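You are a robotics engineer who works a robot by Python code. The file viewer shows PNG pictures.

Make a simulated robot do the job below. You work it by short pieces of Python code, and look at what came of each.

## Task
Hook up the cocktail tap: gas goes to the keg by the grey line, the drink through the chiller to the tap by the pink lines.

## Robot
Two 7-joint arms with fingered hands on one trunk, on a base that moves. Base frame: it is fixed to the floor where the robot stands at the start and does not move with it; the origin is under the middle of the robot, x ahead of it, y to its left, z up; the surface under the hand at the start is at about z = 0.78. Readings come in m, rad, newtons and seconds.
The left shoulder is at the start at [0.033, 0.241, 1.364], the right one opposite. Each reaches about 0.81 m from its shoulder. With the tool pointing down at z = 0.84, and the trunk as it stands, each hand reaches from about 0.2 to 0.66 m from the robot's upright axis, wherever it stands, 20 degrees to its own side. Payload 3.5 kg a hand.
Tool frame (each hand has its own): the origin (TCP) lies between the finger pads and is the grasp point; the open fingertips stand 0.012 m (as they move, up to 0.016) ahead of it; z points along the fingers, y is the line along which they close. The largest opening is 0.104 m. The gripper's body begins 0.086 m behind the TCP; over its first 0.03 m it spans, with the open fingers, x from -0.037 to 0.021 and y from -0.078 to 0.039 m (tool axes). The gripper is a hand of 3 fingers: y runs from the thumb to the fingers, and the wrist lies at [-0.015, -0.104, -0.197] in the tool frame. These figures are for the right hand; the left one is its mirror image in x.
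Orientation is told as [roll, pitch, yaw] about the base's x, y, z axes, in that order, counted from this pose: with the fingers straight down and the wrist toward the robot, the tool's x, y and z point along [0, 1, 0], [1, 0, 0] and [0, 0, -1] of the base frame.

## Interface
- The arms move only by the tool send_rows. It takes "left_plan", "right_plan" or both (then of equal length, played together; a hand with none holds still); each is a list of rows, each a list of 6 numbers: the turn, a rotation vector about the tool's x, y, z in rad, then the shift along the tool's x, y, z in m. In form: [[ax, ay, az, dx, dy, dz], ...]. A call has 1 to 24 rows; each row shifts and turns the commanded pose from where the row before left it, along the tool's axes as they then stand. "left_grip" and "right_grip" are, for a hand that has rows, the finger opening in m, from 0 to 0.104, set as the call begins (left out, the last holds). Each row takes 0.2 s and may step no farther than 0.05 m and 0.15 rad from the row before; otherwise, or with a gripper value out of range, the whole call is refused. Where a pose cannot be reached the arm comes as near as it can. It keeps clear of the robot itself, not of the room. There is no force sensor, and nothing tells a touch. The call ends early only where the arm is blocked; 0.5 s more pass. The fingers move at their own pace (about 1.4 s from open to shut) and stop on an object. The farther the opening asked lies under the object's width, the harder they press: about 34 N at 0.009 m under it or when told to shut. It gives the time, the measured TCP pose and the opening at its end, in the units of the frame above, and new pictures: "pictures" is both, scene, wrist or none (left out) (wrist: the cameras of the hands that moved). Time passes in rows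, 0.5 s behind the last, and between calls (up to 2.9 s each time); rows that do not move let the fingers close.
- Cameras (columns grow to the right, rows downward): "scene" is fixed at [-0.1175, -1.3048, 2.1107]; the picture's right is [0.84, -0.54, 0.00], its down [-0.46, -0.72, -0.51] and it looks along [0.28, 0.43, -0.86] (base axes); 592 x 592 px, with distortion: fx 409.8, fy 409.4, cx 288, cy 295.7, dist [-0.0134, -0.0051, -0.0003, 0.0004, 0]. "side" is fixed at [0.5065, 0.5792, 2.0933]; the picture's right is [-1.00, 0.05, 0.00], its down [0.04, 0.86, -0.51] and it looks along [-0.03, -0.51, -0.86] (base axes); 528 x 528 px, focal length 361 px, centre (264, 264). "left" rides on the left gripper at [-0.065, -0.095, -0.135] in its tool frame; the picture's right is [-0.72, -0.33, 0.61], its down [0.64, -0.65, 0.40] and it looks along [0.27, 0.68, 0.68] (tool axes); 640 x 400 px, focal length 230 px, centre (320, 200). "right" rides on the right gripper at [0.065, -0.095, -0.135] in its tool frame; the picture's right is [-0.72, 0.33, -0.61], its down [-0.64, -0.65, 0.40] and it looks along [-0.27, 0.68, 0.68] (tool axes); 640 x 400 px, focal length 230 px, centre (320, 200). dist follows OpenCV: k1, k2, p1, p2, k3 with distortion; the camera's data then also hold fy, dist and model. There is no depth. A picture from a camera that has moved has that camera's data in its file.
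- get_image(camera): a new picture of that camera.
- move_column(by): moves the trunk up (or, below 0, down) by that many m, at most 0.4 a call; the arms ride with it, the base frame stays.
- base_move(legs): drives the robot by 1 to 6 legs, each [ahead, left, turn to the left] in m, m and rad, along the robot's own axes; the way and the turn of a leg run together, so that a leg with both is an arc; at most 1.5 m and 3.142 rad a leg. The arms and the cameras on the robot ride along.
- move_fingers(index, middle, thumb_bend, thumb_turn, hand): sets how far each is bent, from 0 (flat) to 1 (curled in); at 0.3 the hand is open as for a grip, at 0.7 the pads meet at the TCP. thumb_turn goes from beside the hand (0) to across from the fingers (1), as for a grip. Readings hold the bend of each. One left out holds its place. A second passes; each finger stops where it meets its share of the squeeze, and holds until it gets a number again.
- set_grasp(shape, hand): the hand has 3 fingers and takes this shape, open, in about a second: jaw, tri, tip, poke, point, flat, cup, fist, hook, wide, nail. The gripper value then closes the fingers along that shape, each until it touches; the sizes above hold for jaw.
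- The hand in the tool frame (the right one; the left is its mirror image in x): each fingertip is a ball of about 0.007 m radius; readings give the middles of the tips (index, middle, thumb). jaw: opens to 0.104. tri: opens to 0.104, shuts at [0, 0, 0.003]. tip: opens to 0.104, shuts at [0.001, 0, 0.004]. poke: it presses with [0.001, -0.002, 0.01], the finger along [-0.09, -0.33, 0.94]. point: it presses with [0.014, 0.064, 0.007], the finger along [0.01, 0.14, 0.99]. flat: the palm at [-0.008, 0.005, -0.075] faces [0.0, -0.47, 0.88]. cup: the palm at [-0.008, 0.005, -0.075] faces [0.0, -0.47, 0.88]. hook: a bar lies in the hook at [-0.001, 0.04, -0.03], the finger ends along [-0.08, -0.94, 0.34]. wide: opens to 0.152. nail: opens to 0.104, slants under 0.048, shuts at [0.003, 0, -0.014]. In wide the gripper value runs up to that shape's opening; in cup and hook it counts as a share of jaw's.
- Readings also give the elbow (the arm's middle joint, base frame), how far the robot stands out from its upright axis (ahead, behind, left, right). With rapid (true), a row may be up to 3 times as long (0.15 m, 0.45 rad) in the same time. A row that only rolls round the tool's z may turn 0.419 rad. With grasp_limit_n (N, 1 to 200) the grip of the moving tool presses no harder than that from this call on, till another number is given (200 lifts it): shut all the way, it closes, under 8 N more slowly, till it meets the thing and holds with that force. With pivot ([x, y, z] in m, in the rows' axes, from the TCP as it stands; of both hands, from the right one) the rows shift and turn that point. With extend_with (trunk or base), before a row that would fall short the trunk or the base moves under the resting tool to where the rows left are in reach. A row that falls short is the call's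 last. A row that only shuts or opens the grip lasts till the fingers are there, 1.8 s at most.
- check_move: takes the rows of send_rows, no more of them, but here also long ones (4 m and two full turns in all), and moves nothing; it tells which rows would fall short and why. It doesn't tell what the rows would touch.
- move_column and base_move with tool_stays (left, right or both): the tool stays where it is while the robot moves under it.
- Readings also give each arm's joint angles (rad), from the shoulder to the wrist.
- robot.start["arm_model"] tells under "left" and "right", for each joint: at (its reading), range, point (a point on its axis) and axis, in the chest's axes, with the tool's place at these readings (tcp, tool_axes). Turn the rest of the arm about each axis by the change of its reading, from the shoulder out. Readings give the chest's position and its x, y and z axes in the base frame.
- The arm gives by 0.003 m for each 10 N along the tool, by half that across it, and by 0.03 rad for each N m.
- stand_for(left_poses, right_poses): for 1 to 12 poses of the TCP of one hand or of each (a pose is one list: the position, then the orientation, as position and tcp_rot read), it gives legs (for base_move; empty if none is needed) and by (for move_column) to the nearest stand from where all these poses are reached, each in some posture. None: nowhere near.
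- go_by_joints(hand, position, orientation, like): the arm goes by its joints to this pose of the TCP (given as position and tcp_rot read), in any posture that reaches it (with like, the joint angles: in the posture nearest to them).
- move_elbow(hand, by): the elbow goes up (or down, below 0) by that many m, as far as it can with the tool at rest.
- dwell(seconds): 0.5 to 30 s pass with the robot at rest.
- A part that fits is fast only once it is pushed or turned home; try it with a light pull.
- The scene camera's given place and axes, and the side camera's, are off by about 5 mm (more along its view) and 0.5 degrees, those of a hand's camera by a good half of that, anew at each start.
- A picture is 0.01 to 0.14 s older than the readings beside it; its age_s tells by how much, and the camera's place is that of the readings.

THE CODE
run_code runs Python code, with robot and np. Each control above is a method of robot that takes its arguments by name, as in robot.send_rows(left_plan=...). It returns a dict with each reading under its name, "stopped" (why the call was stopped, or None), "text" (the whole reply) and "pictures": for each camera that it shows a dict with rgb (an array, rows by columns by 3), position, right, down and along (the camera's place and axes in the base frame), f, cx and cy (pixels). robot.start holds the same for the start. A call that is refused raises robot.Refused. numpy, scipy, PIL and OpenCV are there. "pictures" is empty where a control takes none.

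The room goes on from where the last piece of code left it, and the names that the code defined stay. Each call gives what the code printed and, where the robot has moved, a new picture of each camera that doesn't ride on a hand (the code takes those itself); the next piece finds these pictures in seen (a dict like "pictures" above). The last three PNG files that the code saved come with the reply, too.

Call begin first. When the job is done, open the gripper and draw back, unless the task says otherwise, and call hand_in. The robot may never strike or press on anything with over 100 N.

Request:
begin()

```text
The code runs in /workdir/runs/start0.
time: 0.0
left_position: [0.4168, 0.2003, 1.1916]
left_tcp_rot: [0.001, -0.002, 0.001]
left_opening: 0.1035
left_shape: jaw
left_bend: [0.3, 0.3, 0.3, 0.97]
left_fingertips: [[-0.0061, 0.0578, 0.0024], [0.0116, 0.0587, 0.0039], [0.0004, -0.0585, 0.0019]]
left_joint angles: [0.822, 0.632, -0.531, 2.332, 0.688, -2.007, 0.888]
left_elbow: [0.2292, 0.4065, 1.2041]
right_position: [0.4343, -0.1843, 1.1401]
right_tcp_rot: [0.0, 0.0, -0.001]
right_opening: 0.1037
right_shape: jaw
right_bend: [0.3, 0.3, 0.3, 0.97]
right_fingertips: [[0.0064, 0.0579, 0.0034], [-0.011, 0.059, 0.0038], [0.0002, -0.0591, 0.0023]]
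right_joint angles: [0.538, 0.29, -0.335, 2.253, 0.246, -2.005, 0.489]
right_elbow: [0.1973, -0.3184, 1.1227]
trunk travel left (down, up): [-0.459, 0.295]
robot x, y, heading: [0.0007, -0.0026, -0.001]
stands out: [0.511, 0.24, 0.481, 0.382]
chest position: [0.0131, 0.0013, 1.3642]
chest axes: [[0.9994, 0.0, -0.0357], [0.0, 1.0, 0.0], [0.0357, 0.0, 0.9994]]
at 0 s; pictures: scene, side
```

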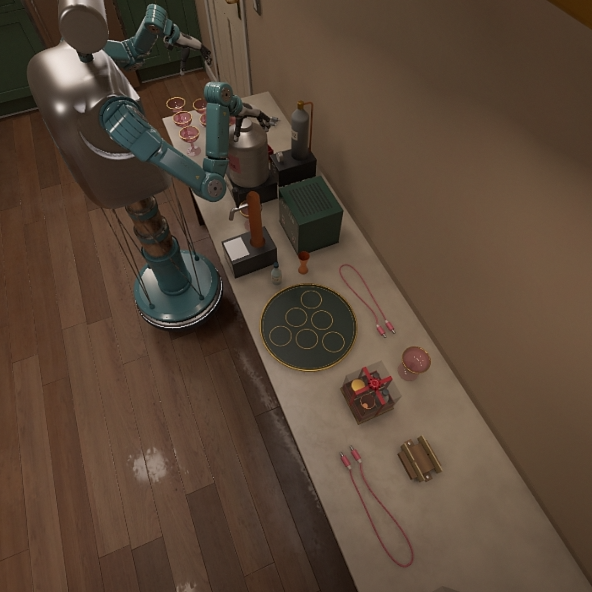

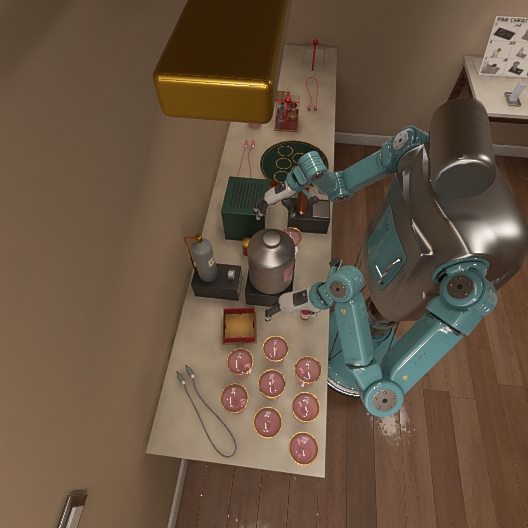

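```python
from PIL import Image
import cv2, json
print(robot.start.keys())
print({k:v for k,v in robot.start.items() if k not in ('pictures','text')})
def save(p,name,crop=None,s=2):
    im=Image.fromarray(p['rgb'])
    if crop: im=im.crop(crop)
    im=im.resize((int(im.width*s),int(im.height*s)),Image.LANCZOS)
    im.save(name)
P=robot.start['pictures']
print({k:{a:b for a,b in v.items() if a!='rgb'} for k,v in P.items()})
save(P['scene'],'a.png',(150,70,400,330),4)
save(P['side'],'b.png',(140,130,360,480),3)
l=robot.get_image(camera='left'); r=robot.get_image(camera='right')
print(l.keys())
print(l['text'])
```

```text
dict_keys(['stopped', 'text', 'time', 'left_position', 'left_tcp_rot', 'left_opening', 'left_shape', 'left_bend', 'left_fingertips', 'left_joint angles', 'left_elbow', 'right_position', 'right_tcp_rot', 'right_opening', 'right_shape', 'right_bend', 'right_fingertips', 'right_joint angles', 'right_elbow', 'trunk travel left (down, up)', 'robot x, y, heading', 'stands out', 'chest position', 'chest axes', 'pictures', 'arm_model'])
{'stopped': None, 'time': 0.0, 'left_position': [0.4168, 0.2003, 1.1916], 'left_tcp_rot': [0.001, -0.002, 0.001], 'left_opening': 0.1035, 'left_shape': 'jaw', 'left_bend': [0.3, 0.3, 0.3, 0.97], 'left_fingertips': [[-0.0061, 0.0578, 0.0024], [0.0116, 0.0587, 0.0039], [0.0004, -0.0585, 0.0019]], 'left_joint angles': [0.822, 0.632, -0.531, 2.332, 0.688, -2.007, 0.888], 'left_elbow': [0.2292, 0.4065, 1.2041], 'right_position': [0.4343, -0.1843, 1.1401], 'right_tcp_rot': [0.0, 0.0, -0.001], 'right_opening': 0.1037, 'right_shape': 'jaw', 'right_bend': [0.3, 0.3, 0.3, 0.97], 'right_fingertips': [[0.0064, 0.0579, 0.0034], [-0.011, 0.059, 0.0038], [0.0002, -0.0591, 0.0023]], 'right_joint angles': [0.538, 0.29, -0.335, 2.253, 0.246, -2.005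, 0.489], 'right_elbow': [0.1973, -0.3184, 1.1227], 'trunk travel left (down, up)': [-0.459, 0.295], 'robot x, y, heading': [0.0007, -0.0026, -0.001], 'stands out': [0.511, 0.24, 0.481, 0.382], 'chest position': [0.0131, 0.0013, 1.3642], 'chest axes': [[0.9994, 0.0, -0.0357], [0.0, 1.0, 0.0], [0.0357, 0.0, 0.9994]], 'arm_model': {'left': {'at': [0.82205, 0.63233, -0.5311, 2.33124, 0.68836, -2.008, 0.8889], 'range': [[-1.15192, 2.96706], [-0.40143, 2.56563], [-2.56563, 2.56563], [0.03491, 2.51327], [-2.86234, 2.86234], [-2.00713, 2.00713], [-3.00197, 3.00197]], 'point': [[0.02, 0.1735, 0.0], [0.02, 0.2405, 0.0], [0.0735, 0.294, -0.0497], [0.2214, 0.407, -0.1533], [0.2654, 0.3486, -0.0949], [0.2989, 0.2154, 0.0354], [0.3335, 0.2154, -0.0073]], 'axis': [[0.0, -1.0, 0.0], [0.6807, 0.0, 0.7326], [-0.5909, -0.5911, 0.5491], [0.0286, -0.6955, -0.7179], [-0.1769, 0.7034, -0.6885], [-0.6029, -0.6303, -0.4891], [-0.6299, -0.0001, 0.7767]], 'slides': [False, False, False, False, False, False, False], 'tcp': [0.4103, 0.2004, -0.158], 'tool_axes': [[-0.0001, 1.0, 0.0], [0.9994, 0.0001, 0.0356], [0.0356, 0.0, -0.9994]]}, 'right': {'at': [0.53791, 0.29042, -0.33545, 2.25357, 0.24539, -2.00538, 0.48799], 'range': [[-1.15192, 2.96706], [-0.40143, 2.56563], [-2.56563, 2.56563], [0.03491, 2.51327], [-2.86234, 2.86234], [-2.00713, 2.00713], [-3.00197, 3.00197]], 'point': [[0.02, -0.1735, 0.0], [0.02, -0.2405, 0.0], [0.0644, -0.2664, -0.0745], [0.1927, -0.3178, -0.2366], [0.251, -0.2806, -0.1735], [0.3186, -0.2001, -0.0161], [0.3532, -0.2001, -0.0588]], 'axis': [[0.0, -1.0, 0.0], [-0.8588, 0.0, -0.5123], [0.4908, -0.2863, -0.8229], [0.1442, -0.9047, 0.4008], [0.3569, 0.4254, 0.8317], [0.3642, -0.8832, 0.2954], [0.63, 0.0, -0.7766]], 'slides': [False, False, False, False, False, False, False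], 'tcp': [0.43, -0.185, -0.2095], 'tool_axes': [[0.0, 1.0, 0.0], [0.9994, 0.0, 0.0357], [0.0357, 0.0, -0.9994]]}}}
{'scene': {'position': array([-0.1175, -1.3048,  2.1107]), 'right': array([ 0.8411, -0.5409,  0.    ]), 'down': array([-0.4648, -0.7228, -0.5113]), 'along': array([ 0.2766,  0.4301, -0.8594]), 'f': 409.8, 'cx': 288.0, 'cy': 295.7, 'fy': 409.4, 'dist': array([-0.0134, -0.0051, -0.0003,  0.0004,  0.    ]), 'model': 'radial', 'age_s': 0.019}, 'right': {'position': array([ 0.3392, -0.1195,  1.2752]), 'right': array([ 0.3267, -0.7187,  0.6138]), 'down': array([-0.6528, -0.6412, -0.4034]), 'along': array([ 0.6835, -0.2689, -0.6786]), 'f': 229.8, 'cx': 320.0, 'cy': 200.0, 'age_s': 0.028}, 'left': {'position': array([0.3228, 0.1344, 1.327 ]), 'right': array([-0.326 , -0.7199, -0.6128]), 'down': array([-0.6536,  0.64  , -0.4041]), 'along': array([ 0.683 ,  0.2689, -0.6791]), 'f': 229.8, 'cx': 320.0, 'cy': 200.0, 'age_s': 0.031}, 'side': {'position': array([0.5065, 0.5792, 2.0933]), 'right': array([-0.9986,  0.0522,  0.    ]), 'down': array([ 0.0447,  0.8563, -0.5145]), 'along': array([-0.0268, -0.5138, -0.8575]), 'f': 361.1, 'cx': 264.0, 'cy': 264.0, 'age_s': 0.042}}
dict_keys(['stopped', 'text', 'taken', 'pictures'])
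taken
at 0 s; pictures: a.png, b.png
```

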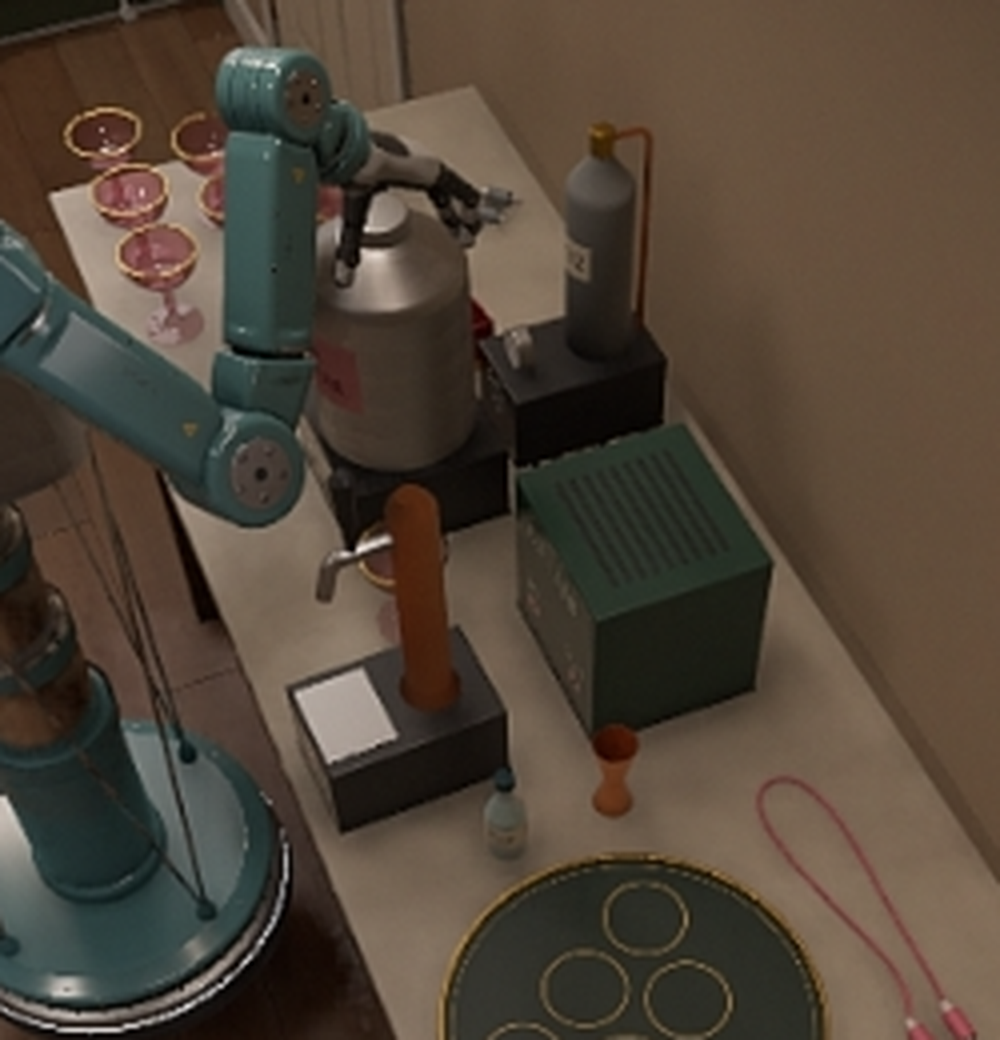

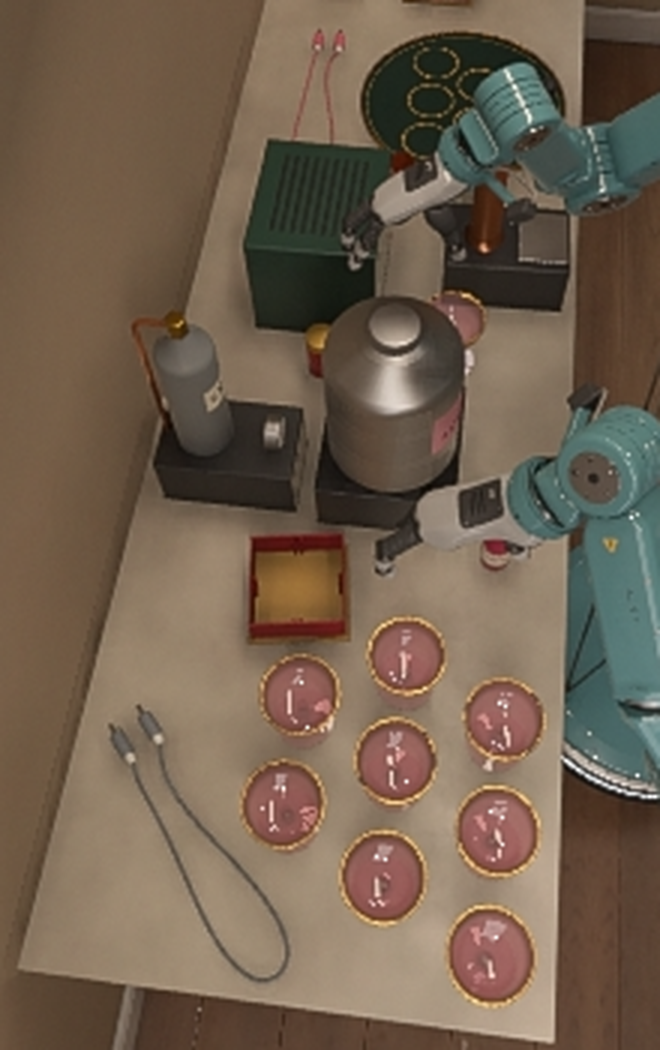

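```python
save(l['pictures']['left'],'a.png',None,2)
save(r['pictures']['right'],'b.png',None,2)
save(P['scene'],'c.png',(230,230,500,592),3)
```

```text
at 0 s; pictures: a.png, b.png, c.png
```

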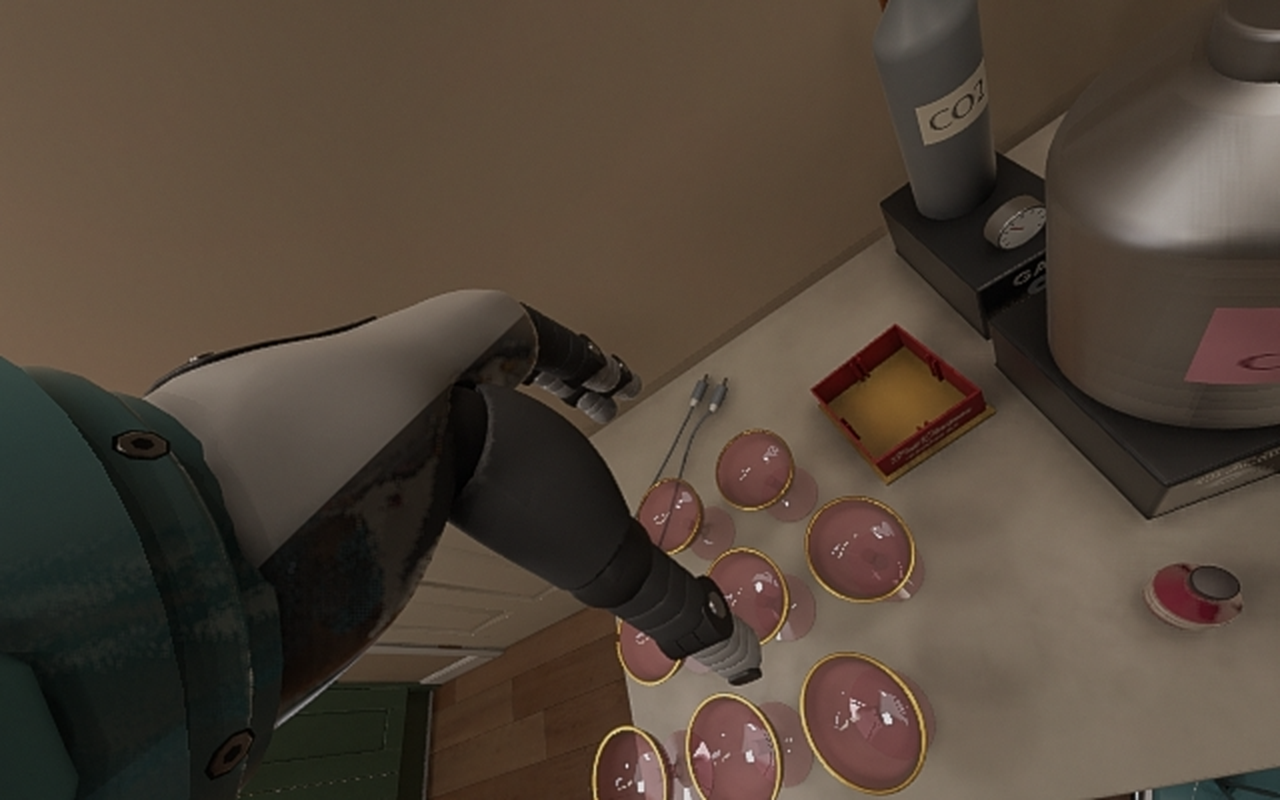

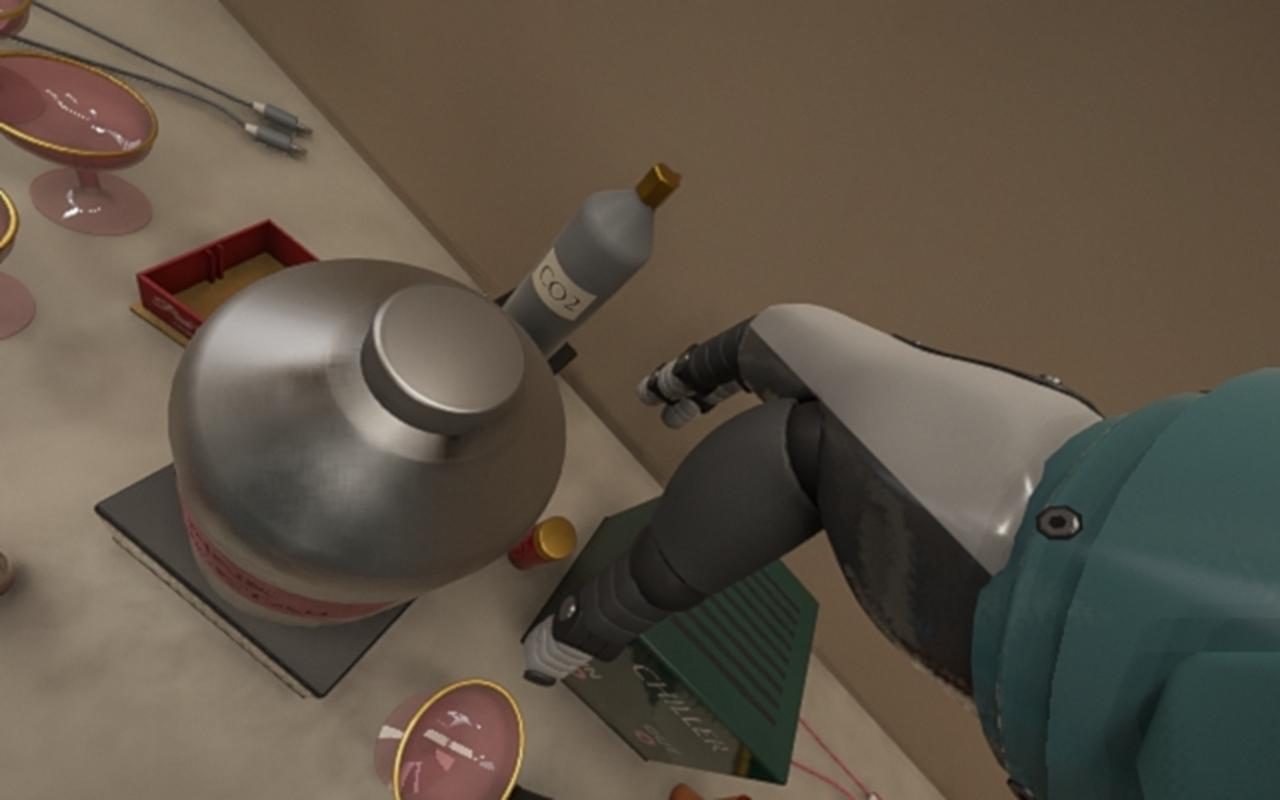

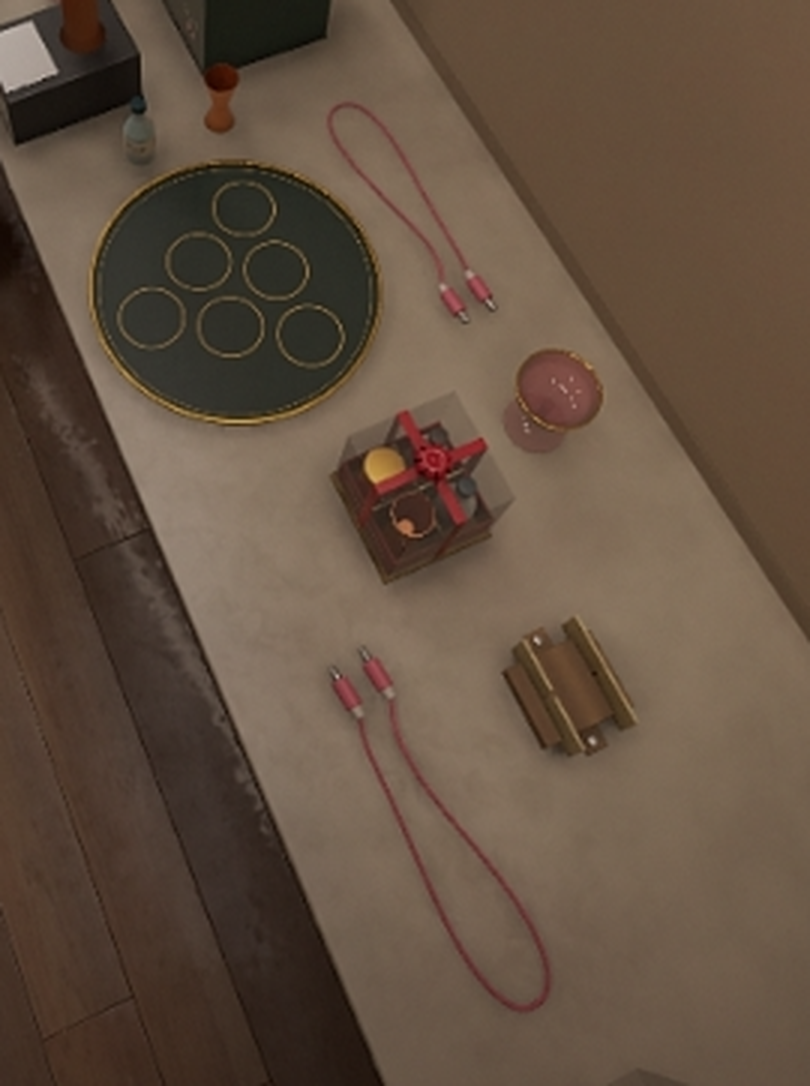

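```python
from scipy.spatial.transform import Rotation as Ro
import time
np.set_printoptions(precision=4,suppress=True,linewidth=150)
R0=np.array([[0,1,0],[1,0,0],[0,0,-1.]]).T
def rpy2R(r): return Ro.from_euler('xyz',r).as_matrix()@R0
def R2rpy(R): return Ro.from_matrix(R@R0.T).as_euler('xyz')
def ray(p,u,v):
    if 'dist' in p:
        K=np.array([[p['f'],0,p['cx']],[0,p.get('fy',p['f']),p['cy']],[0,0,1]])
        x,y=cv2.undistortPoints(np.array([[[u,v]]],float),K,np.array(p['dist']))[0,0]
    else:
        x=(u-p['cx'])/p['f']; y=(v-p['cy'])/p['f']
    d=np.array(p['along'])+x*np.array(p['right'])+y*np.array(p['down'])
    return np.array(p['position']),d/np.linalg.norm(d)
def onz(p,u,v,z=0.78):
    o,d=ray(p,u,v); return o+d*(z-o[2])/d[2]
def onplane(p,u,v,pt,n):
    o,d=ray(p,u,v); return o+d*np.dot(np.array(pt)-o,n)/np.dot(d,n)
def proj(p,X):
    d=np.array(X)-p['position']
    x=d@p['right']/(d@p['along']); y=d@p['down']/(d@p['along'])
    if 'dist' in p:
        k1,k2,p1,p2,k3=p['dist']; r2=x*x+y*y; f=1+k1*r2+k2*r2*r2
        x,y=x*f+2*p1*x*y+p2*(r2+2*x*x), y*f+p1*(r2+2*y*y)+2*p2*x*y
    return np.array([p['cx']+p['f']*x,p['cy']+p.get('fy',p['f'])*y])
def tri(obs):
    A=np.zeros((3,3));b=np.zeros(3)
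    for p,u,v in obs:
        o,d=ray(p,u,v); M=np.eye(3)-np.outer(d,d); A+=M; b+=M@o
    X=np.linalg.solve(A,b)
    return X,[np.round(proj(p,X)-[u,v],1) for p,u,v in obs]
S=P['scene'];D=P['side']
def sa(x,y): return (150+x/4,70+y/4)
def sb(x,y): return (140+x/3,130+y/3)
def sc(x,y): return (230+x/3,230+y/3)
for n,xy in dict(tap_fr=(340,830),tap_br=(507,780),chil_fr=(592,737),chil_br=(755,690),keg_fr=(345,545),keg_br=(510,518),tblfl=(50,190),tblbl=(472,87),bottle=(505,848),jig=(612,803),glass=(400,622)).items(): print(n,onz(S,*sa(*xy)))
for n,xy in dict(p1a=(453,302),p1b=(480,288),p1loop=(345,103),p2a=(345,690),p2b=(377,672),p2loop=(530,1008),glass=(535,425),gift=(430,500),tblf=(385,1080),tblb=(810,650)).items(): print(n,onz(S,*sc(*xy)))
for n,xy in dict(tap_fl=(560,310),tap_bl=(445,303),chil_bl=(256,327),chil_fl=(375,330),keg_bl=(318,522),gas_fl=(297,510),gas_bl=(165,498),ga=(122,742),gb=(150,722),gloop=(265,980),box=(300,600),bott=(495,555),can=(320,365),tblfl=(555,1040),tblbl=(18,967)).items(): print(n,onz(D,*sb(*xy)))
print('keg top',tri([(S,*sa(382,215)),(D,*sb(394,322))]))
print('co2 top',tri([(S,*sa(602,128)),(D,*sb(176,320))]))
print('chil top bl',tri([(S,*sa(682,425)),(D,*sb(247,243))]))
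print('chil top br',tri([(S,*sa(772,563)),(D,*sb(268,142))]))
print('tap top fl',tri([(S,*sa(288,688)),(D,*sb(570,268))]))
print('gas top bl',tri([(S,*sa(500,340)),(D,*sb(297,470))]))
```

```text
tap_fr [ 0.1822 -0.4583  0.78  ]
tap_br [ 0.3499 -0.4958  0.78  ]
chil_fr [ 0.4496 -0.4973  0.78  ]
chil_br [ 0.6229 -0.5378  0.78  ]
keg_fr [ 0.3665 -0.1362  0.78  ]
keg_br [ 0.5383 -0.1996  0.78  ]
tblfl [0.3449 0.6044 0.78  ]
tblbl [0.913  0.4976 0.78  ]
bottle [ 0.306  -0.5626  0.78  ]
jig [ 0.4219 -0.5748  0.78  ]
glass [ 0.3624 -0.2628  0.78  ]
p1a [ 0.5129 -0.9431  0.78  ]
p1b [ 0.5523 -0.9462  0.78  ]
p1loop [ 0.5788 -0.6392  0.78  ]
p2a [ 0.1408 -1.2251  0.78  ]
p2b [ 0.1789 -1.2289  0.78  ]
p2loop [ 0.1181 -1.5369  0.78  ]
glass [ 0.4925 -1.1142  0.78  ]
gift [ 0.3377 -1.1174  0.78  ]
tblf [-0.0258 -1.5082  0.78  ]
tblb [ 0.5696 -1.4565  0.78  ]
tap_fl [ 0.1775 -0.3527  0.78  ]
tap_bl [ 0.3474 -0.3745  0.78  ]
chil_bl [ 0.6296 -0.3455  0.78  ]
chil_fl [ 0.4546 -0.3309  0.78  ]
keg_bl [ 0.5466 -0.0262  0.78  ]
gas_fl [ 0.5741 -0.0451  0.78  ]
gas_bl [ 0.7508 -0.0721  0.78  ]
ga [0.7871 0.2478 0.78  ]
gb [0.755  0.2259 0.78  ]
gloop [0.6175 0.5072 0.78  ]
box [0.5724 0.0813 0.78  ]
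bott [0.3175 0.0329 0.78  ]
can [ 0.5372 -0.2738  0.78  ]
tblfl [0.3151 0.5784 0.78  ]
tblbl [0.8831 0.4809 0.78  ]
keg top (array([ 0.4569, -0.1014,  1.1313]), [array([-2.7,  0.8]), array([-3., -1.])])
co2 top (array([ 0.6931, -0.1137,  1.1381]), [array([-2.7,  1.5]), array([-3.3, -1.5])])
chil top bl (array([ 0.6343, -0.3493,  0.9768]), [array([-2.8,  1.3]), array([-2.8, -1.2])])
chil top br (array([ 0.6058, -0.536 ,  0.9706]), [array([-2.8,  1.3]), array([-2.4, -1.2])])
tap top fl (array([ 0.1873, -0.3536,  0.8833]), [array([-2.3,  0.4]), array([-2.1, -0.4])])
gas top bl (array([ 0.5897, -0.0586,  0.8896]), [array([-5.2,  1.8]), array([-6. , -2.2])])
at 0 s; pictures: none, as the robot has not moved
```

```python
ST=dict(robot.start)
def upd(r):
    global ST
    for k,v in r.items():
        if k not in('pictures',): ST[k]=v
    return r
def pose(h): return np.array(ST[h+'_position']),rpy2R(ST[h+'_tcp_rot'])
def show(h=None):
    for hh in ([h] if h else ['left','right']):
        print(hh,ST[hh+'_position'],ST[hh+'_tcp_rot'],'open',ST[hh+'_opening'],'q',ST[hh+'_joint angles'],'elb',ST[hh+'_elbow'])
    print('t',ST['time'],'base',ST['robot x, y, heading'],'chest',ST['chest position'],'stopped',ST['stopped'])
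def mkrows(p0,Ra,p1,Rb,ds=0.04,da=0.12,n=None):
    rv=Ro.from_matrix(Ra.T@Rb).as_rotvec()
    if n is None: n=max(1,int(np.ceil(np.linalg.norm(p1-p0)/ds)),int(np.ceil(np.linalg.norm(rv)/da)))
    rows=[];R=Ra.copy()
    for i in range(n):
        d=R.T@((p1-p0)/n)
        rows.append([*(rv/n).tolist(),*d.tolist()])
        R=R@Ro.from_rotvec(rv/n).as_matrix()
    return rows
def send(h,rows,grip=None,**kw):
    r=None
    for i in range(0,len(rows),24):
        a={h+'_plan':rows[i:i+24]}
        if grip is not None and i==0: a[h+'_grip']=grip
        r=upd(robot.send_rows(**a,**kw))
        if r['stopped']:
            print('STOPPED',r['stopped']); break
    return r
def goto(h,p=None,R=None,ds=0.04,da=0.12,grip=None,**kw):
    p0,Ra=pose(h)
    p=p0 if p is None else np.array(p,float); R=Ra if R is None else R
    r=send(h,mkrows(p0,Ra,p,R,ds,da),grip,**kw)
    p2,R2=pose(h)
    print(h,'at',p2,'err',p2-p,'rot err %.3f'%np.linalg.norm(Ro.from_matrix(R2.T@R).as_rotvec()),'open',ST[h+'_opening'])
    return r
def chk(h,p,R):
    p0,Ra=pose(h)
    rows=mkrows(p0,Ra,np.array(p,float),R,0.05,0.15)
    if len(rows)>24: rows=mkrows(p0,Ra,np.array(p,float),R,n=24)
    r=robot.check_move(**{h+'_plan':rows}); print(r['text']); return r
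def img(c):
    return robot.get_image(camera=c)['pictures'][c]
r=upd(robot.move_column(by=0.08)); show()
r=upd(robot.base_move(legs=[[-0.3,0,0],[0,0,-0.168]])); show()
print(r['text'])
L=img('left');Rr=img('right')
save(L,'a.png');save(Rr,'b.png')
```

```text
left [0.4172, 0.2005, 1.2712] [0.002, 0.0, 0.001] open 0.1035 q [0.791, 0.604, -0.511, 2.3, 0.66, -2.011, 0.846] elb [0.2234, 0.4023, 1.2782]
right [0.4352, -0.185, 1.219] [0.0, 0.0, -0.001] open 0.1037 q [0.517, 0.253, -0.311, 2.222, 0.213, -1.995, 0.44] elb [0.1893, -0.3076, 1.1963]
t 1.6 base [0.0007, -0.0026, -0.001] chest [0.0057, 0.0003, 1.4443] stopped None
left [0.1429, 0.1274, 1.2727] [-0.001, 0.0, -0.17] open 0.1035 q [0.792, 0.602, -0.511, 2.3, 0.658, -2.011, 0.846] elb [-0.0153, 0.3526, 1.2795]
right [0.0938, -0.2554, 1.2198] [-0.001, 0.0, -0.168] open 0.1037 q [0.518, 0.253, -0.311, 2.222, 0.213, -1.997, 0.44] elb [-0.1642, -0.3358, 1.1993]
t 4.5 base [-0.3059, -0.0019, -0.168] chest [-0.2987, -0.0002, 1.4448] stopped None
time: 4.5
left_position: [0.1429, 0.1274, 1.2727]
left_tcp_rot: [-0.001, 0.0, -0.17]
left_opening: 0.1035
left_shape: jaw
left_bend: [0.3, 0.3, 0.3, 0.97]
left_fingertips: [[-0.0061, 0.0578, 0.0024], [0.0116, 0.0587, 0.0039], [0.0004, -0.0585, 0.0019]]
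left_joint angles: [0.792, 0.602, -0.511, 2.3, 0.658, -2.011, 0.846]
left_elbow: [-0.0153, 0.3526, 1.2795]
right_position: [0.0938, -0.2554, 1.2198]
right_tcp_rot: [-0.001, 0.0, -0.168]
right_opening: 0.1037
right_shape: jaw
right_bend: [0.3, 0.3, 0.3, 0.97]
right_fingertips: [[0.0064, 0.0579, 0.0034], [-0.011, 0.059, 0.0038], [0.0002, -0.0591, 0.0023]]
right_joint angles: [0.518, 0.253, -0.311, 2.222, 0.213, -1.997, 0.44]
right_elbow: [-0.1642, -0.3358, 1.1993]
trunk travel left (down, up): [-0.539, 0.216]
robot x, y, heading: [-0.3059, -0.0019, -0.168]
stands out: [0.511, 0.24, 0.473, 0.37]
chest position: [-0.2987, -0.0002, 1.4448]
chest axes: [[0.9855, -0.1689, -0.0136], [0.169, 0.9856, -0.0002], [0.0135, -0.0021, 0.9999]]
at 4 s; pictures: scene, side, a.png, b.png
```

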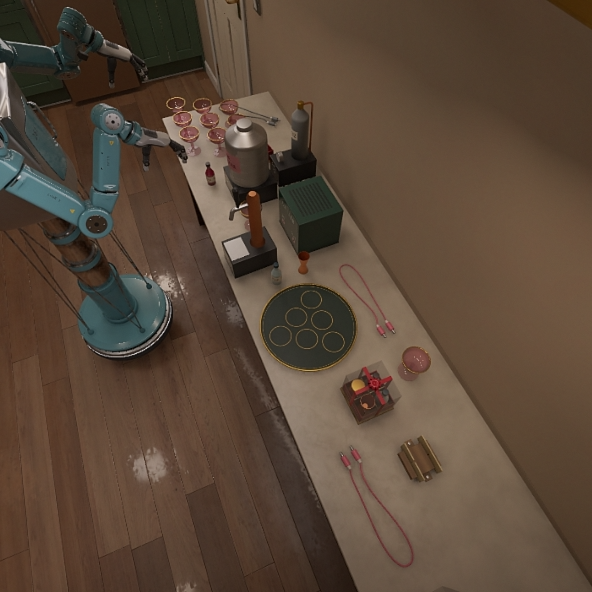

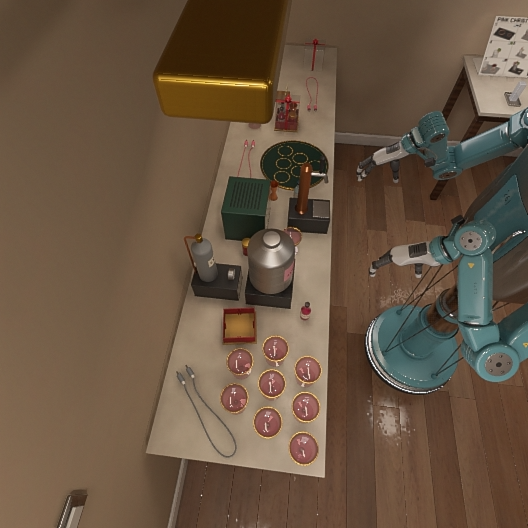

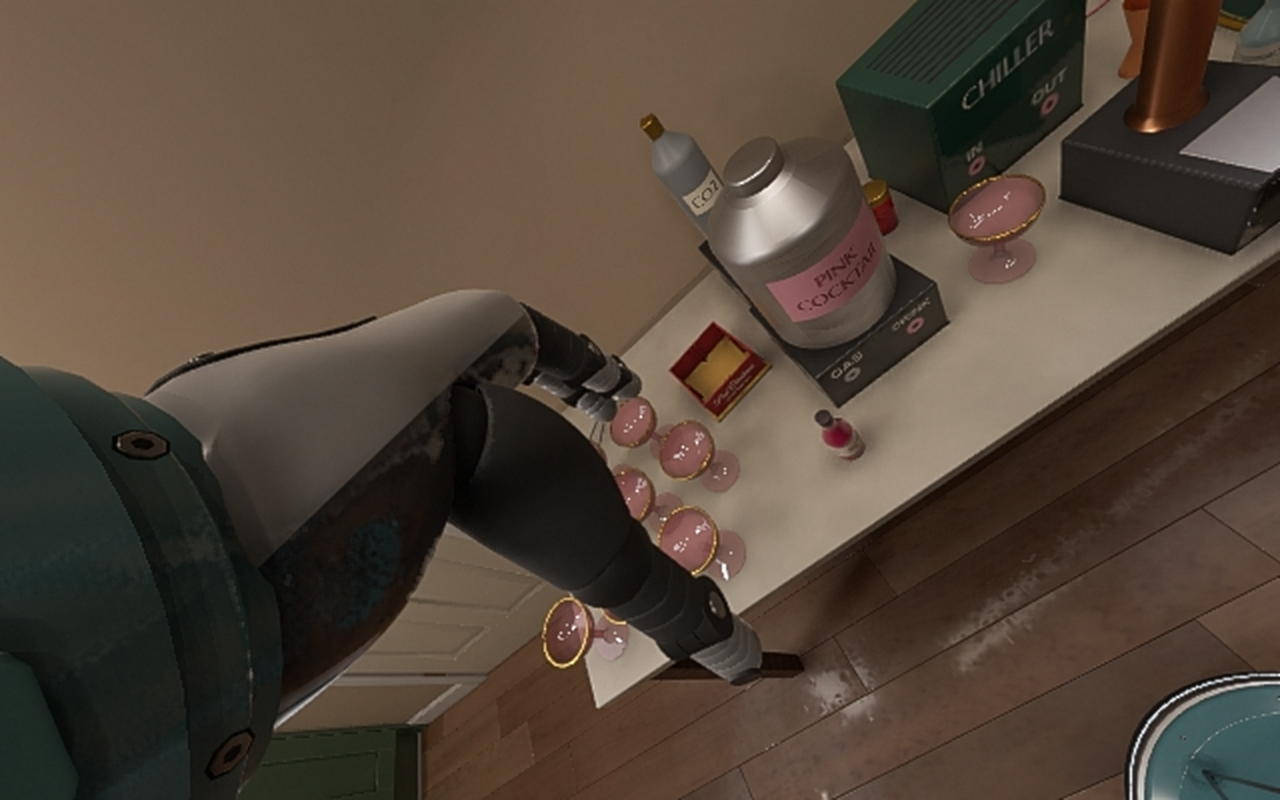

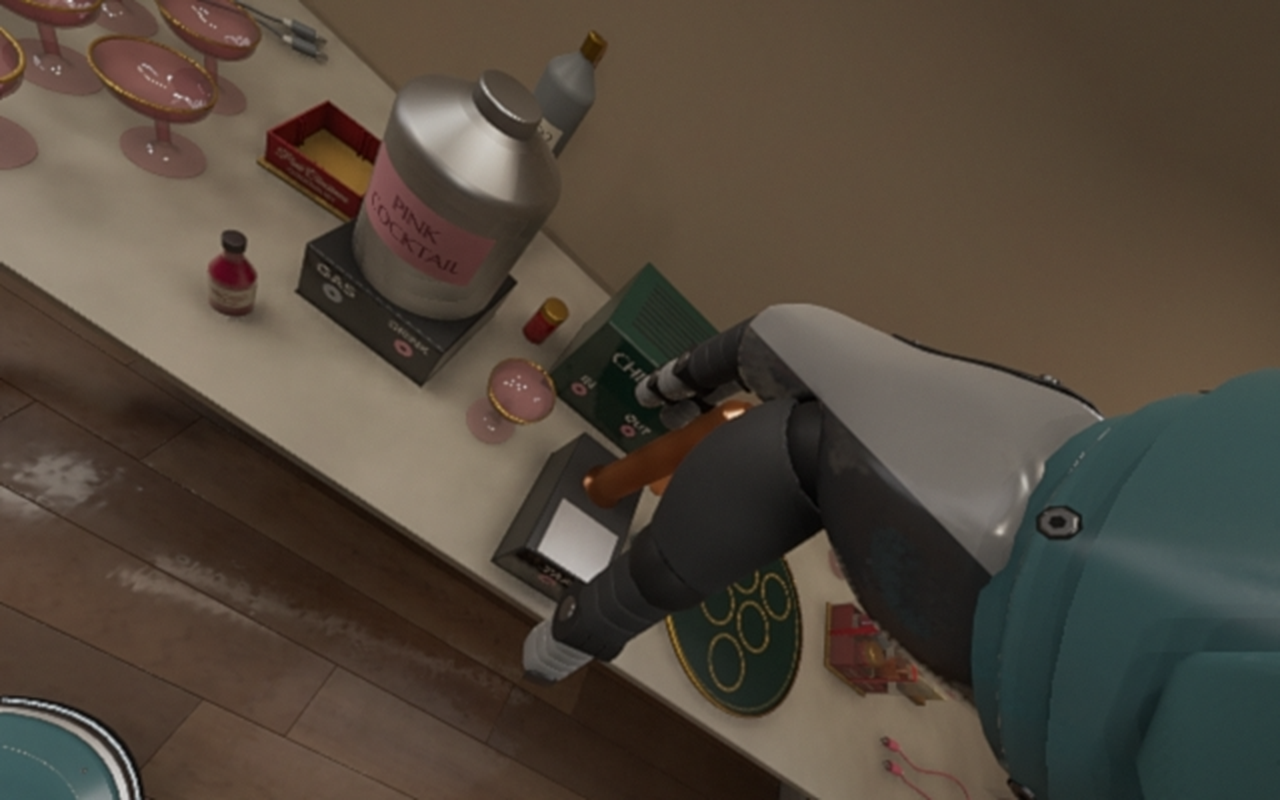

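```python
TH=-0.168
RT=Ro.from_euler('z',TH).as_matrix()
def T(p): return RT.T@np.array(p,float)   # base->table
def W(p): return RT@np.array(p,float)     # table->base
L0=l['pictures']['left'];Rr0=r0=None
L1,R1=L,Rr
def h2(x,y): return (x/2-0.25,y/2-0.25)
for n,a,b in [('gas port keg',(852,374),(333,293)),('drink',(915,325),(403,348)),('IN',(977,166),(579,389)),('OUT',(1049,104),(628,431)),('keg fl bot',(838,405),(297,291)),('keg fr bot',(948,322),(421,384)),('keg fl top',(820,375),(307,243)),('chil top bl',(837,82),(650,264)),('tap fl bot',(1232,253),(492,560)),('tap bl top',(1062,142),(585,433)),('bottle top',(823,416),(234,238)),('co2',(650,119),(596,37)),('kegtop',(752,162),(510,97)),('glasstop',(997,205),(522,389)),('glassfoot',(1002,260),(492,420)),('can',(876,190),(555,308))]:
    X,e=tri([(L1,*h2(*a)),(R1,*h2(*b))]); print(n,T(X),e)
def ortho(p,z,u0=0.15,u1=0.9,v0=-0.7,v1=0.7,res=0.0015):
    us=np.arange(u1,u0,-res); vs=np.arange(v1,v0,-res)
    V,U=np.meshgrid(vs,us)
    X=np.stack([U,V,np.full_like(U,z)],-1)@RT.T
    d=X-p['position']; w=d@p['along']
    x=d@p['right']/w; y=d@p['down']/w
    if 'dist' in p:
        k1,k2,p1,p2,k3=p['dist']; r2=x*x+y*y; f=1+k1*r2+k2*r2*r2; x,y=x*f,y*f
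    mx=(p['cx']+p['f']*x).astype(np.float32); my=(p['cy']+p.get('fy',p['f'])*y).astype(np.float32)
    mx[w<0]=-1
    im=cv2.remap(p['rgb'],mx,my,cv2.INTER_CUBIC)
    im=np.ascontiguousarray(im)
    for u in np.arange(np.ceil(u0*10)/10,u1,0.1):
        yy=int((u1-u)/res); cv2.line(im,(0,yy),(15,yy),(255,255,0),1); cv2.putText(im,'%.1f'%u,(17,yy+4),0,0.4,(255,255,0))
        for v in np.arange(np.ceil(v0*10)/10,v1,0.1):
            cv2.circle(im,(int((v1-v)/res),yy),1,(0,255,255),-1)
    for v in np.arange(np.ceil(v0*10)/10,v1,0.1):
        xx=int((v1-v)/res); cv2.line(im,(xx,0),(xx,15),(255,255,0),1); cv2.putText(im,'%.1f'%v,(xx-12,27),0,0.4,(255,255,0))
    return im
Image.fromarray(ortho(seen['side'],0.78,v0=-0.9,v1=0.7,res=0.0012)).save('a.png')
Image.fromarray(ortho(seen['scene'],0.78,v0=-1.6,v1=0.3,res=0.0014)).save('b.png')
```

```text
gas port keg [0.3721 0.0218 0.8277] [array([1. , 1.1]), array([ 1.3, -1.2])]
drink [ 0.3698 -0.0734  0.8308] [array([1.2, 1.2]), array([ 1.3, -1.3])]
IN [ 0.5031 -0.2811  0.8313] [array([1.2, 1.4]), array([ 1.1, -1.2])]
OUT [ 0.5042 -0.3845  0.8304] [array([1.4, 1.6]), array([ 1.2, -1.3])]
keg fl bot [0.3711 0.0606 0.7856] [array([1.2, 1.3]), array([ 1.6, -1.4])]
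keg fr bot [ 0.3706 -0.1127  0.7866] [array([1. , 0.9]), array([ 1., -1.])]
keg fl top [0.3644 0.0553 0.8851] [array([1.1, 1.2]), array([ 1.5, -1.3])]
chil top bl [ 0.687  -0.2403  0.961 ] [array([1. , 1.7]), array([ 1.3, -1.2])]
tap fl bot [ 0.2373 -0.314   0.7911] [array([1.8, 0.9]), array([ 0.9, -1.3])]
tap bl top [ 0.4145 -0.3124  0.8717] [array([1.5, 1.5]), array([ 1.2, -1.3])]
bottle top [0.3136 0.0857 0.8905] [array([1. , 1.1]), array([ 1.6, -1.3])]
co2 [ 0.6874 -0.0026  1.1284] [array([1.2, 1.9]), array([ 1.7, -1.8])]
kegtop [ 0.4561 -0.0265  1.1201] [array([1. , 1.6]), array([ 1.5, -1.5])]
glasstop [ 0.3872 -0.2088  0.895 ] [array([1.4, 1.4]), array([ 1.3, -1.4])]
glassfoot [ 0.3937 -0.2115  0.7864] [array([1.1, 1. ]), array([ 1. , -1.1])]
can [ 0.5559 -0.1757  0.8736] [array([1. , 1.3]), array([ 1.1, -1.1])]
at 4 s; pictures: a.png, b.png
```

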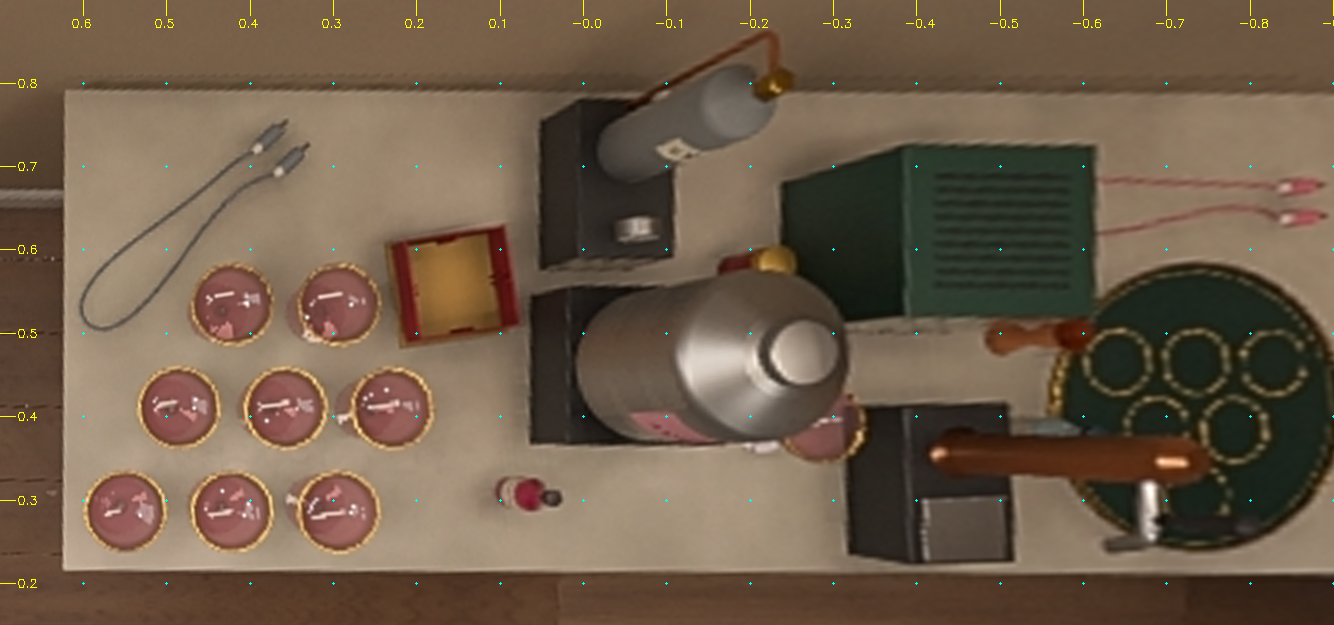

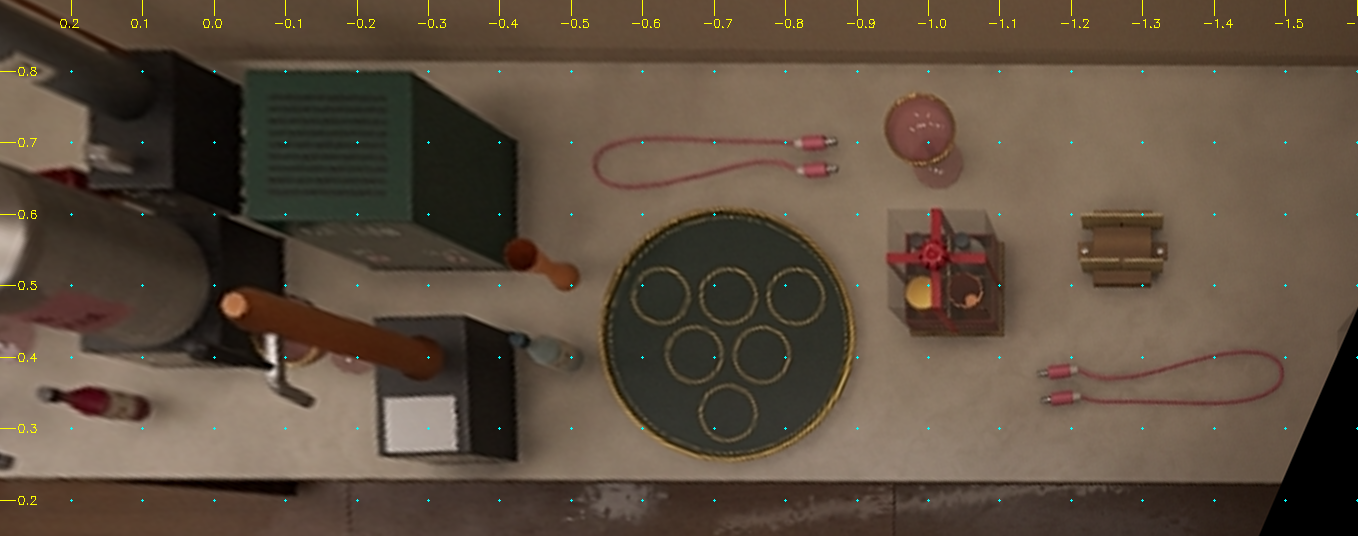

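```python
def TR(roll=0,pitch=0,yaw=0): # orientation in table frame, degrees
    return RT@rpy2R(np.radians([roll,pitch,yaw]))
def base_T():
    x,y,h=ST['robot x, y, heading']; return T([x,y,0])[:2],h-TH
def base_to(u,v,hd=0,**kw):
    (u0,v0),h0=base_T()
    d=Ro.from_euler('z',-h0).apply([u-u0,v-v0,0])
    legs=[[float(d[0]),float(d[1]),0]]
    if abs(np.radians(hd)-h0)>0.02: legs.append([0,0,float(np.radians(hd)-h0)])
    r=upd(robot.base_move(legs=legs,**kw)); print('base',base_T(),r['stopped']); return r
def showT():
    for h in ['left','right']:
        p,R=pose(h); print(h,'T',T(p),'rpy',np.degrees(R2rpy(RT.T@R)).round(1),'open',ST[h+'_opening'],'q',ST[h+'_joint angles'],'elb',T(ST[h+'_elbow']))
    print('base',base_T(),'chest',T(ST['chest position']),'t',ST['time'])
print('tower top',T(tri([(seen['scene'],253,194),(seen['side'],307,166)])[0]))
base_to(-0.03,0.05)
showT()
chk('left',W([0.65,0.2,1.0]),TR(0,0,-45))
```

```text
tower top [ 0.3692 -0.3648  1.1269]
base (array([-0.0142,  0.0519]), -0.0030000000000000027) None
left T [0.4007 0.2545 1.2724] rpy [-0.1  0.   0. ] open 0.1035 q [0.791, 0.602, -0.511, 2.3, 0.66, -2.009, 0.846] elb [0.2081 0.4545 1.2795]
right T [ 0.4196 -0.131   1.2201] rpy [-0.1  0.   0.1] open 0.1037 q [0.518, 0.253, -0.311, 2.222, 0.213, -1.998, 0.44] elb [ 0.1761 -0.2496  1.2021]
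base (array([-0.0142,  0.0519]), -0.0030000000000000027) chest [-0.0108  0.0527  1.4448] t 7.1
left hand would fall short: row 8 (row 8: the arm is stretched; short by 0.044 m and 0.087 rad; the last pose is in reach with the trunk moved by -0.25 m; with extend_with the robot looks for a place from which the rows are in reach)
left fingertips at the last pose, as now bent (base frame): [[0.704, 0.038, 0.996], [0.718, 0.047, 0.995], [0.641, 0.136, 0.998]]
at 7 s; pictures: scene, side
```

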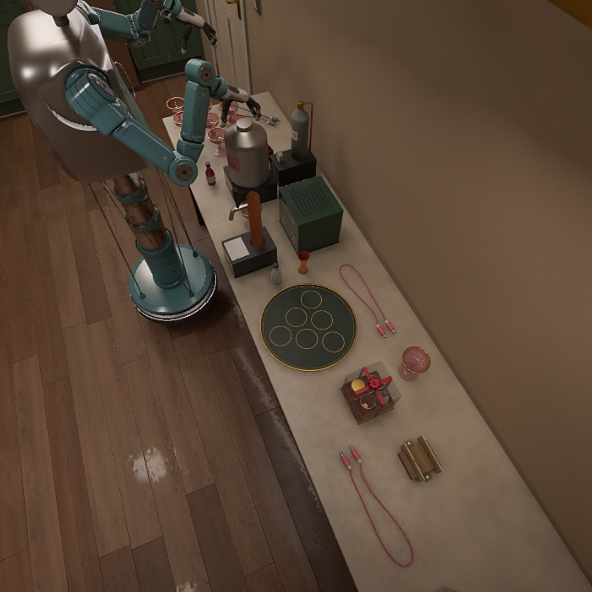

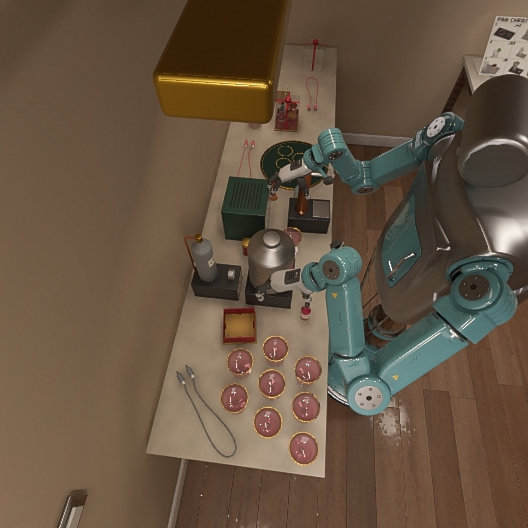

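```python
AM=robot.start['arm_model']
def fk(h,q,chest=None):
    m=AM[h]; Rm=np.eye(3); t=np.zeros(3); pts=[]; axs=[]
    for i in range(7):
        a=np.array(m['axis'][i]);a=a/np.linalg.norm(a); c=np.array(m['point'][i])
        pts.append(Rm@c+t); axs.append(Rm@a)
        Ri=Ro.from_rotvec(a*(q[i]-m['at'][i])).as_matrix()
        t=t+Rm@(c-Ri@c); Rm=Rm@Ri
    p=Rm@np.array(m['tcp'])+t; R=Rm@np.array(m['tool_axes']).T
    cp,C=chest if chest else (np.array(ST['chest position']),np.array(ST['chest axes']).T)
    return cp+C@p,C@R,np.array([cp+C@x for x in pts]),np.array([C@a for a in axs])
for h in ['left','right']:
    p,R,pts,_=fk(h,ST[h+'_joint angles']); print(p-pose(h)[0],np.abs(R-pose(h)[1]).max()); print(pts@RT)
goto('left',W([0.55,0.24,1.15]),TR(0,0,-30))
chk('left',W([0.63,0.2,1.03]),TR(0,0,-45))
goto('left',W([0.63,0.2,1.03]),TR(0,0,-45))
showT()
L2=img('left'); save(L2,'a.png')
```

```text
[ 0.0004 -0.0013 -0.    ] 0.0007491006771747077
[[0.009  0.2263 1.4445]
 [0.009  0.2933 1.4446]
 [0.0613 0.3446 1.3914]
 [0.2066 0.4527 1.2793]
 [0.2546 0.3968 1.3371]
 [0.297  0.2684 1.4696]
 [0.33   0.2684 1.4257]]
[-0.0002 -0.001   0.0003] 0.0012785739544351848
[[ 0.0094 -0.1207  1.4445]
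 [ 0.0095 -0.1877  1.4445]
 [ 0.0518 -0.2103  1.3678]
 [ 0.1756 -0.2545  1.2001]
 [ 0.2379 -0.2205  1.2613]
 [ 0.3152 -0.1472  1.4177]
 [ 0.3482 -0.1472  1.3738]]
left at [0.5817 0.1495 1.1503] err [-0.0007  0.0048  0.0003] rot err 0.003 open 0.1035
left hand would fall short: row 4 (row 4: the arm is stretched; short by 0.02 m and 0.035 rad; the last pose is in reach with the trunk moved by -0.05 m; with extend_with the robot looks for a place from which the rows are in reach)
left fingertips at the last pose, as now bent (base frame): [[0.685, 0.036, 1.026], [0.7, 0.045, 1.025], [0.622, 0.135, 1.027]]
left at [0.6461 0.0952 1.0436] err [-0.0085  0.0034  0.0136] rot err 0.034 open 0.1035
left T [0.6211 0.2019 1.0436] rpy [  0.1  -0.2 -43.1] open 0.1035 q [1.117, 0.073, -0.698, 0.295, 1.162, -0.845, -0.876] elb [0.2912 0.3003 1.3265]
right T [ 0.4197 -0.1311  1.2195] rpy [-0.1  0.   0.1] open 0.1037 q [0.518, 0.253, -0.311, 2.222, 0.213, -1.998, 0.44] elb [ 0.1761 -0.2496  1.2021]
base (array([-0.0141,  0.052 ]), -0.0030000000000000027) chest [-0.0103  0.0525  1.4456] t 10.1
at 10 s; pictures: scene, side, a.png
```

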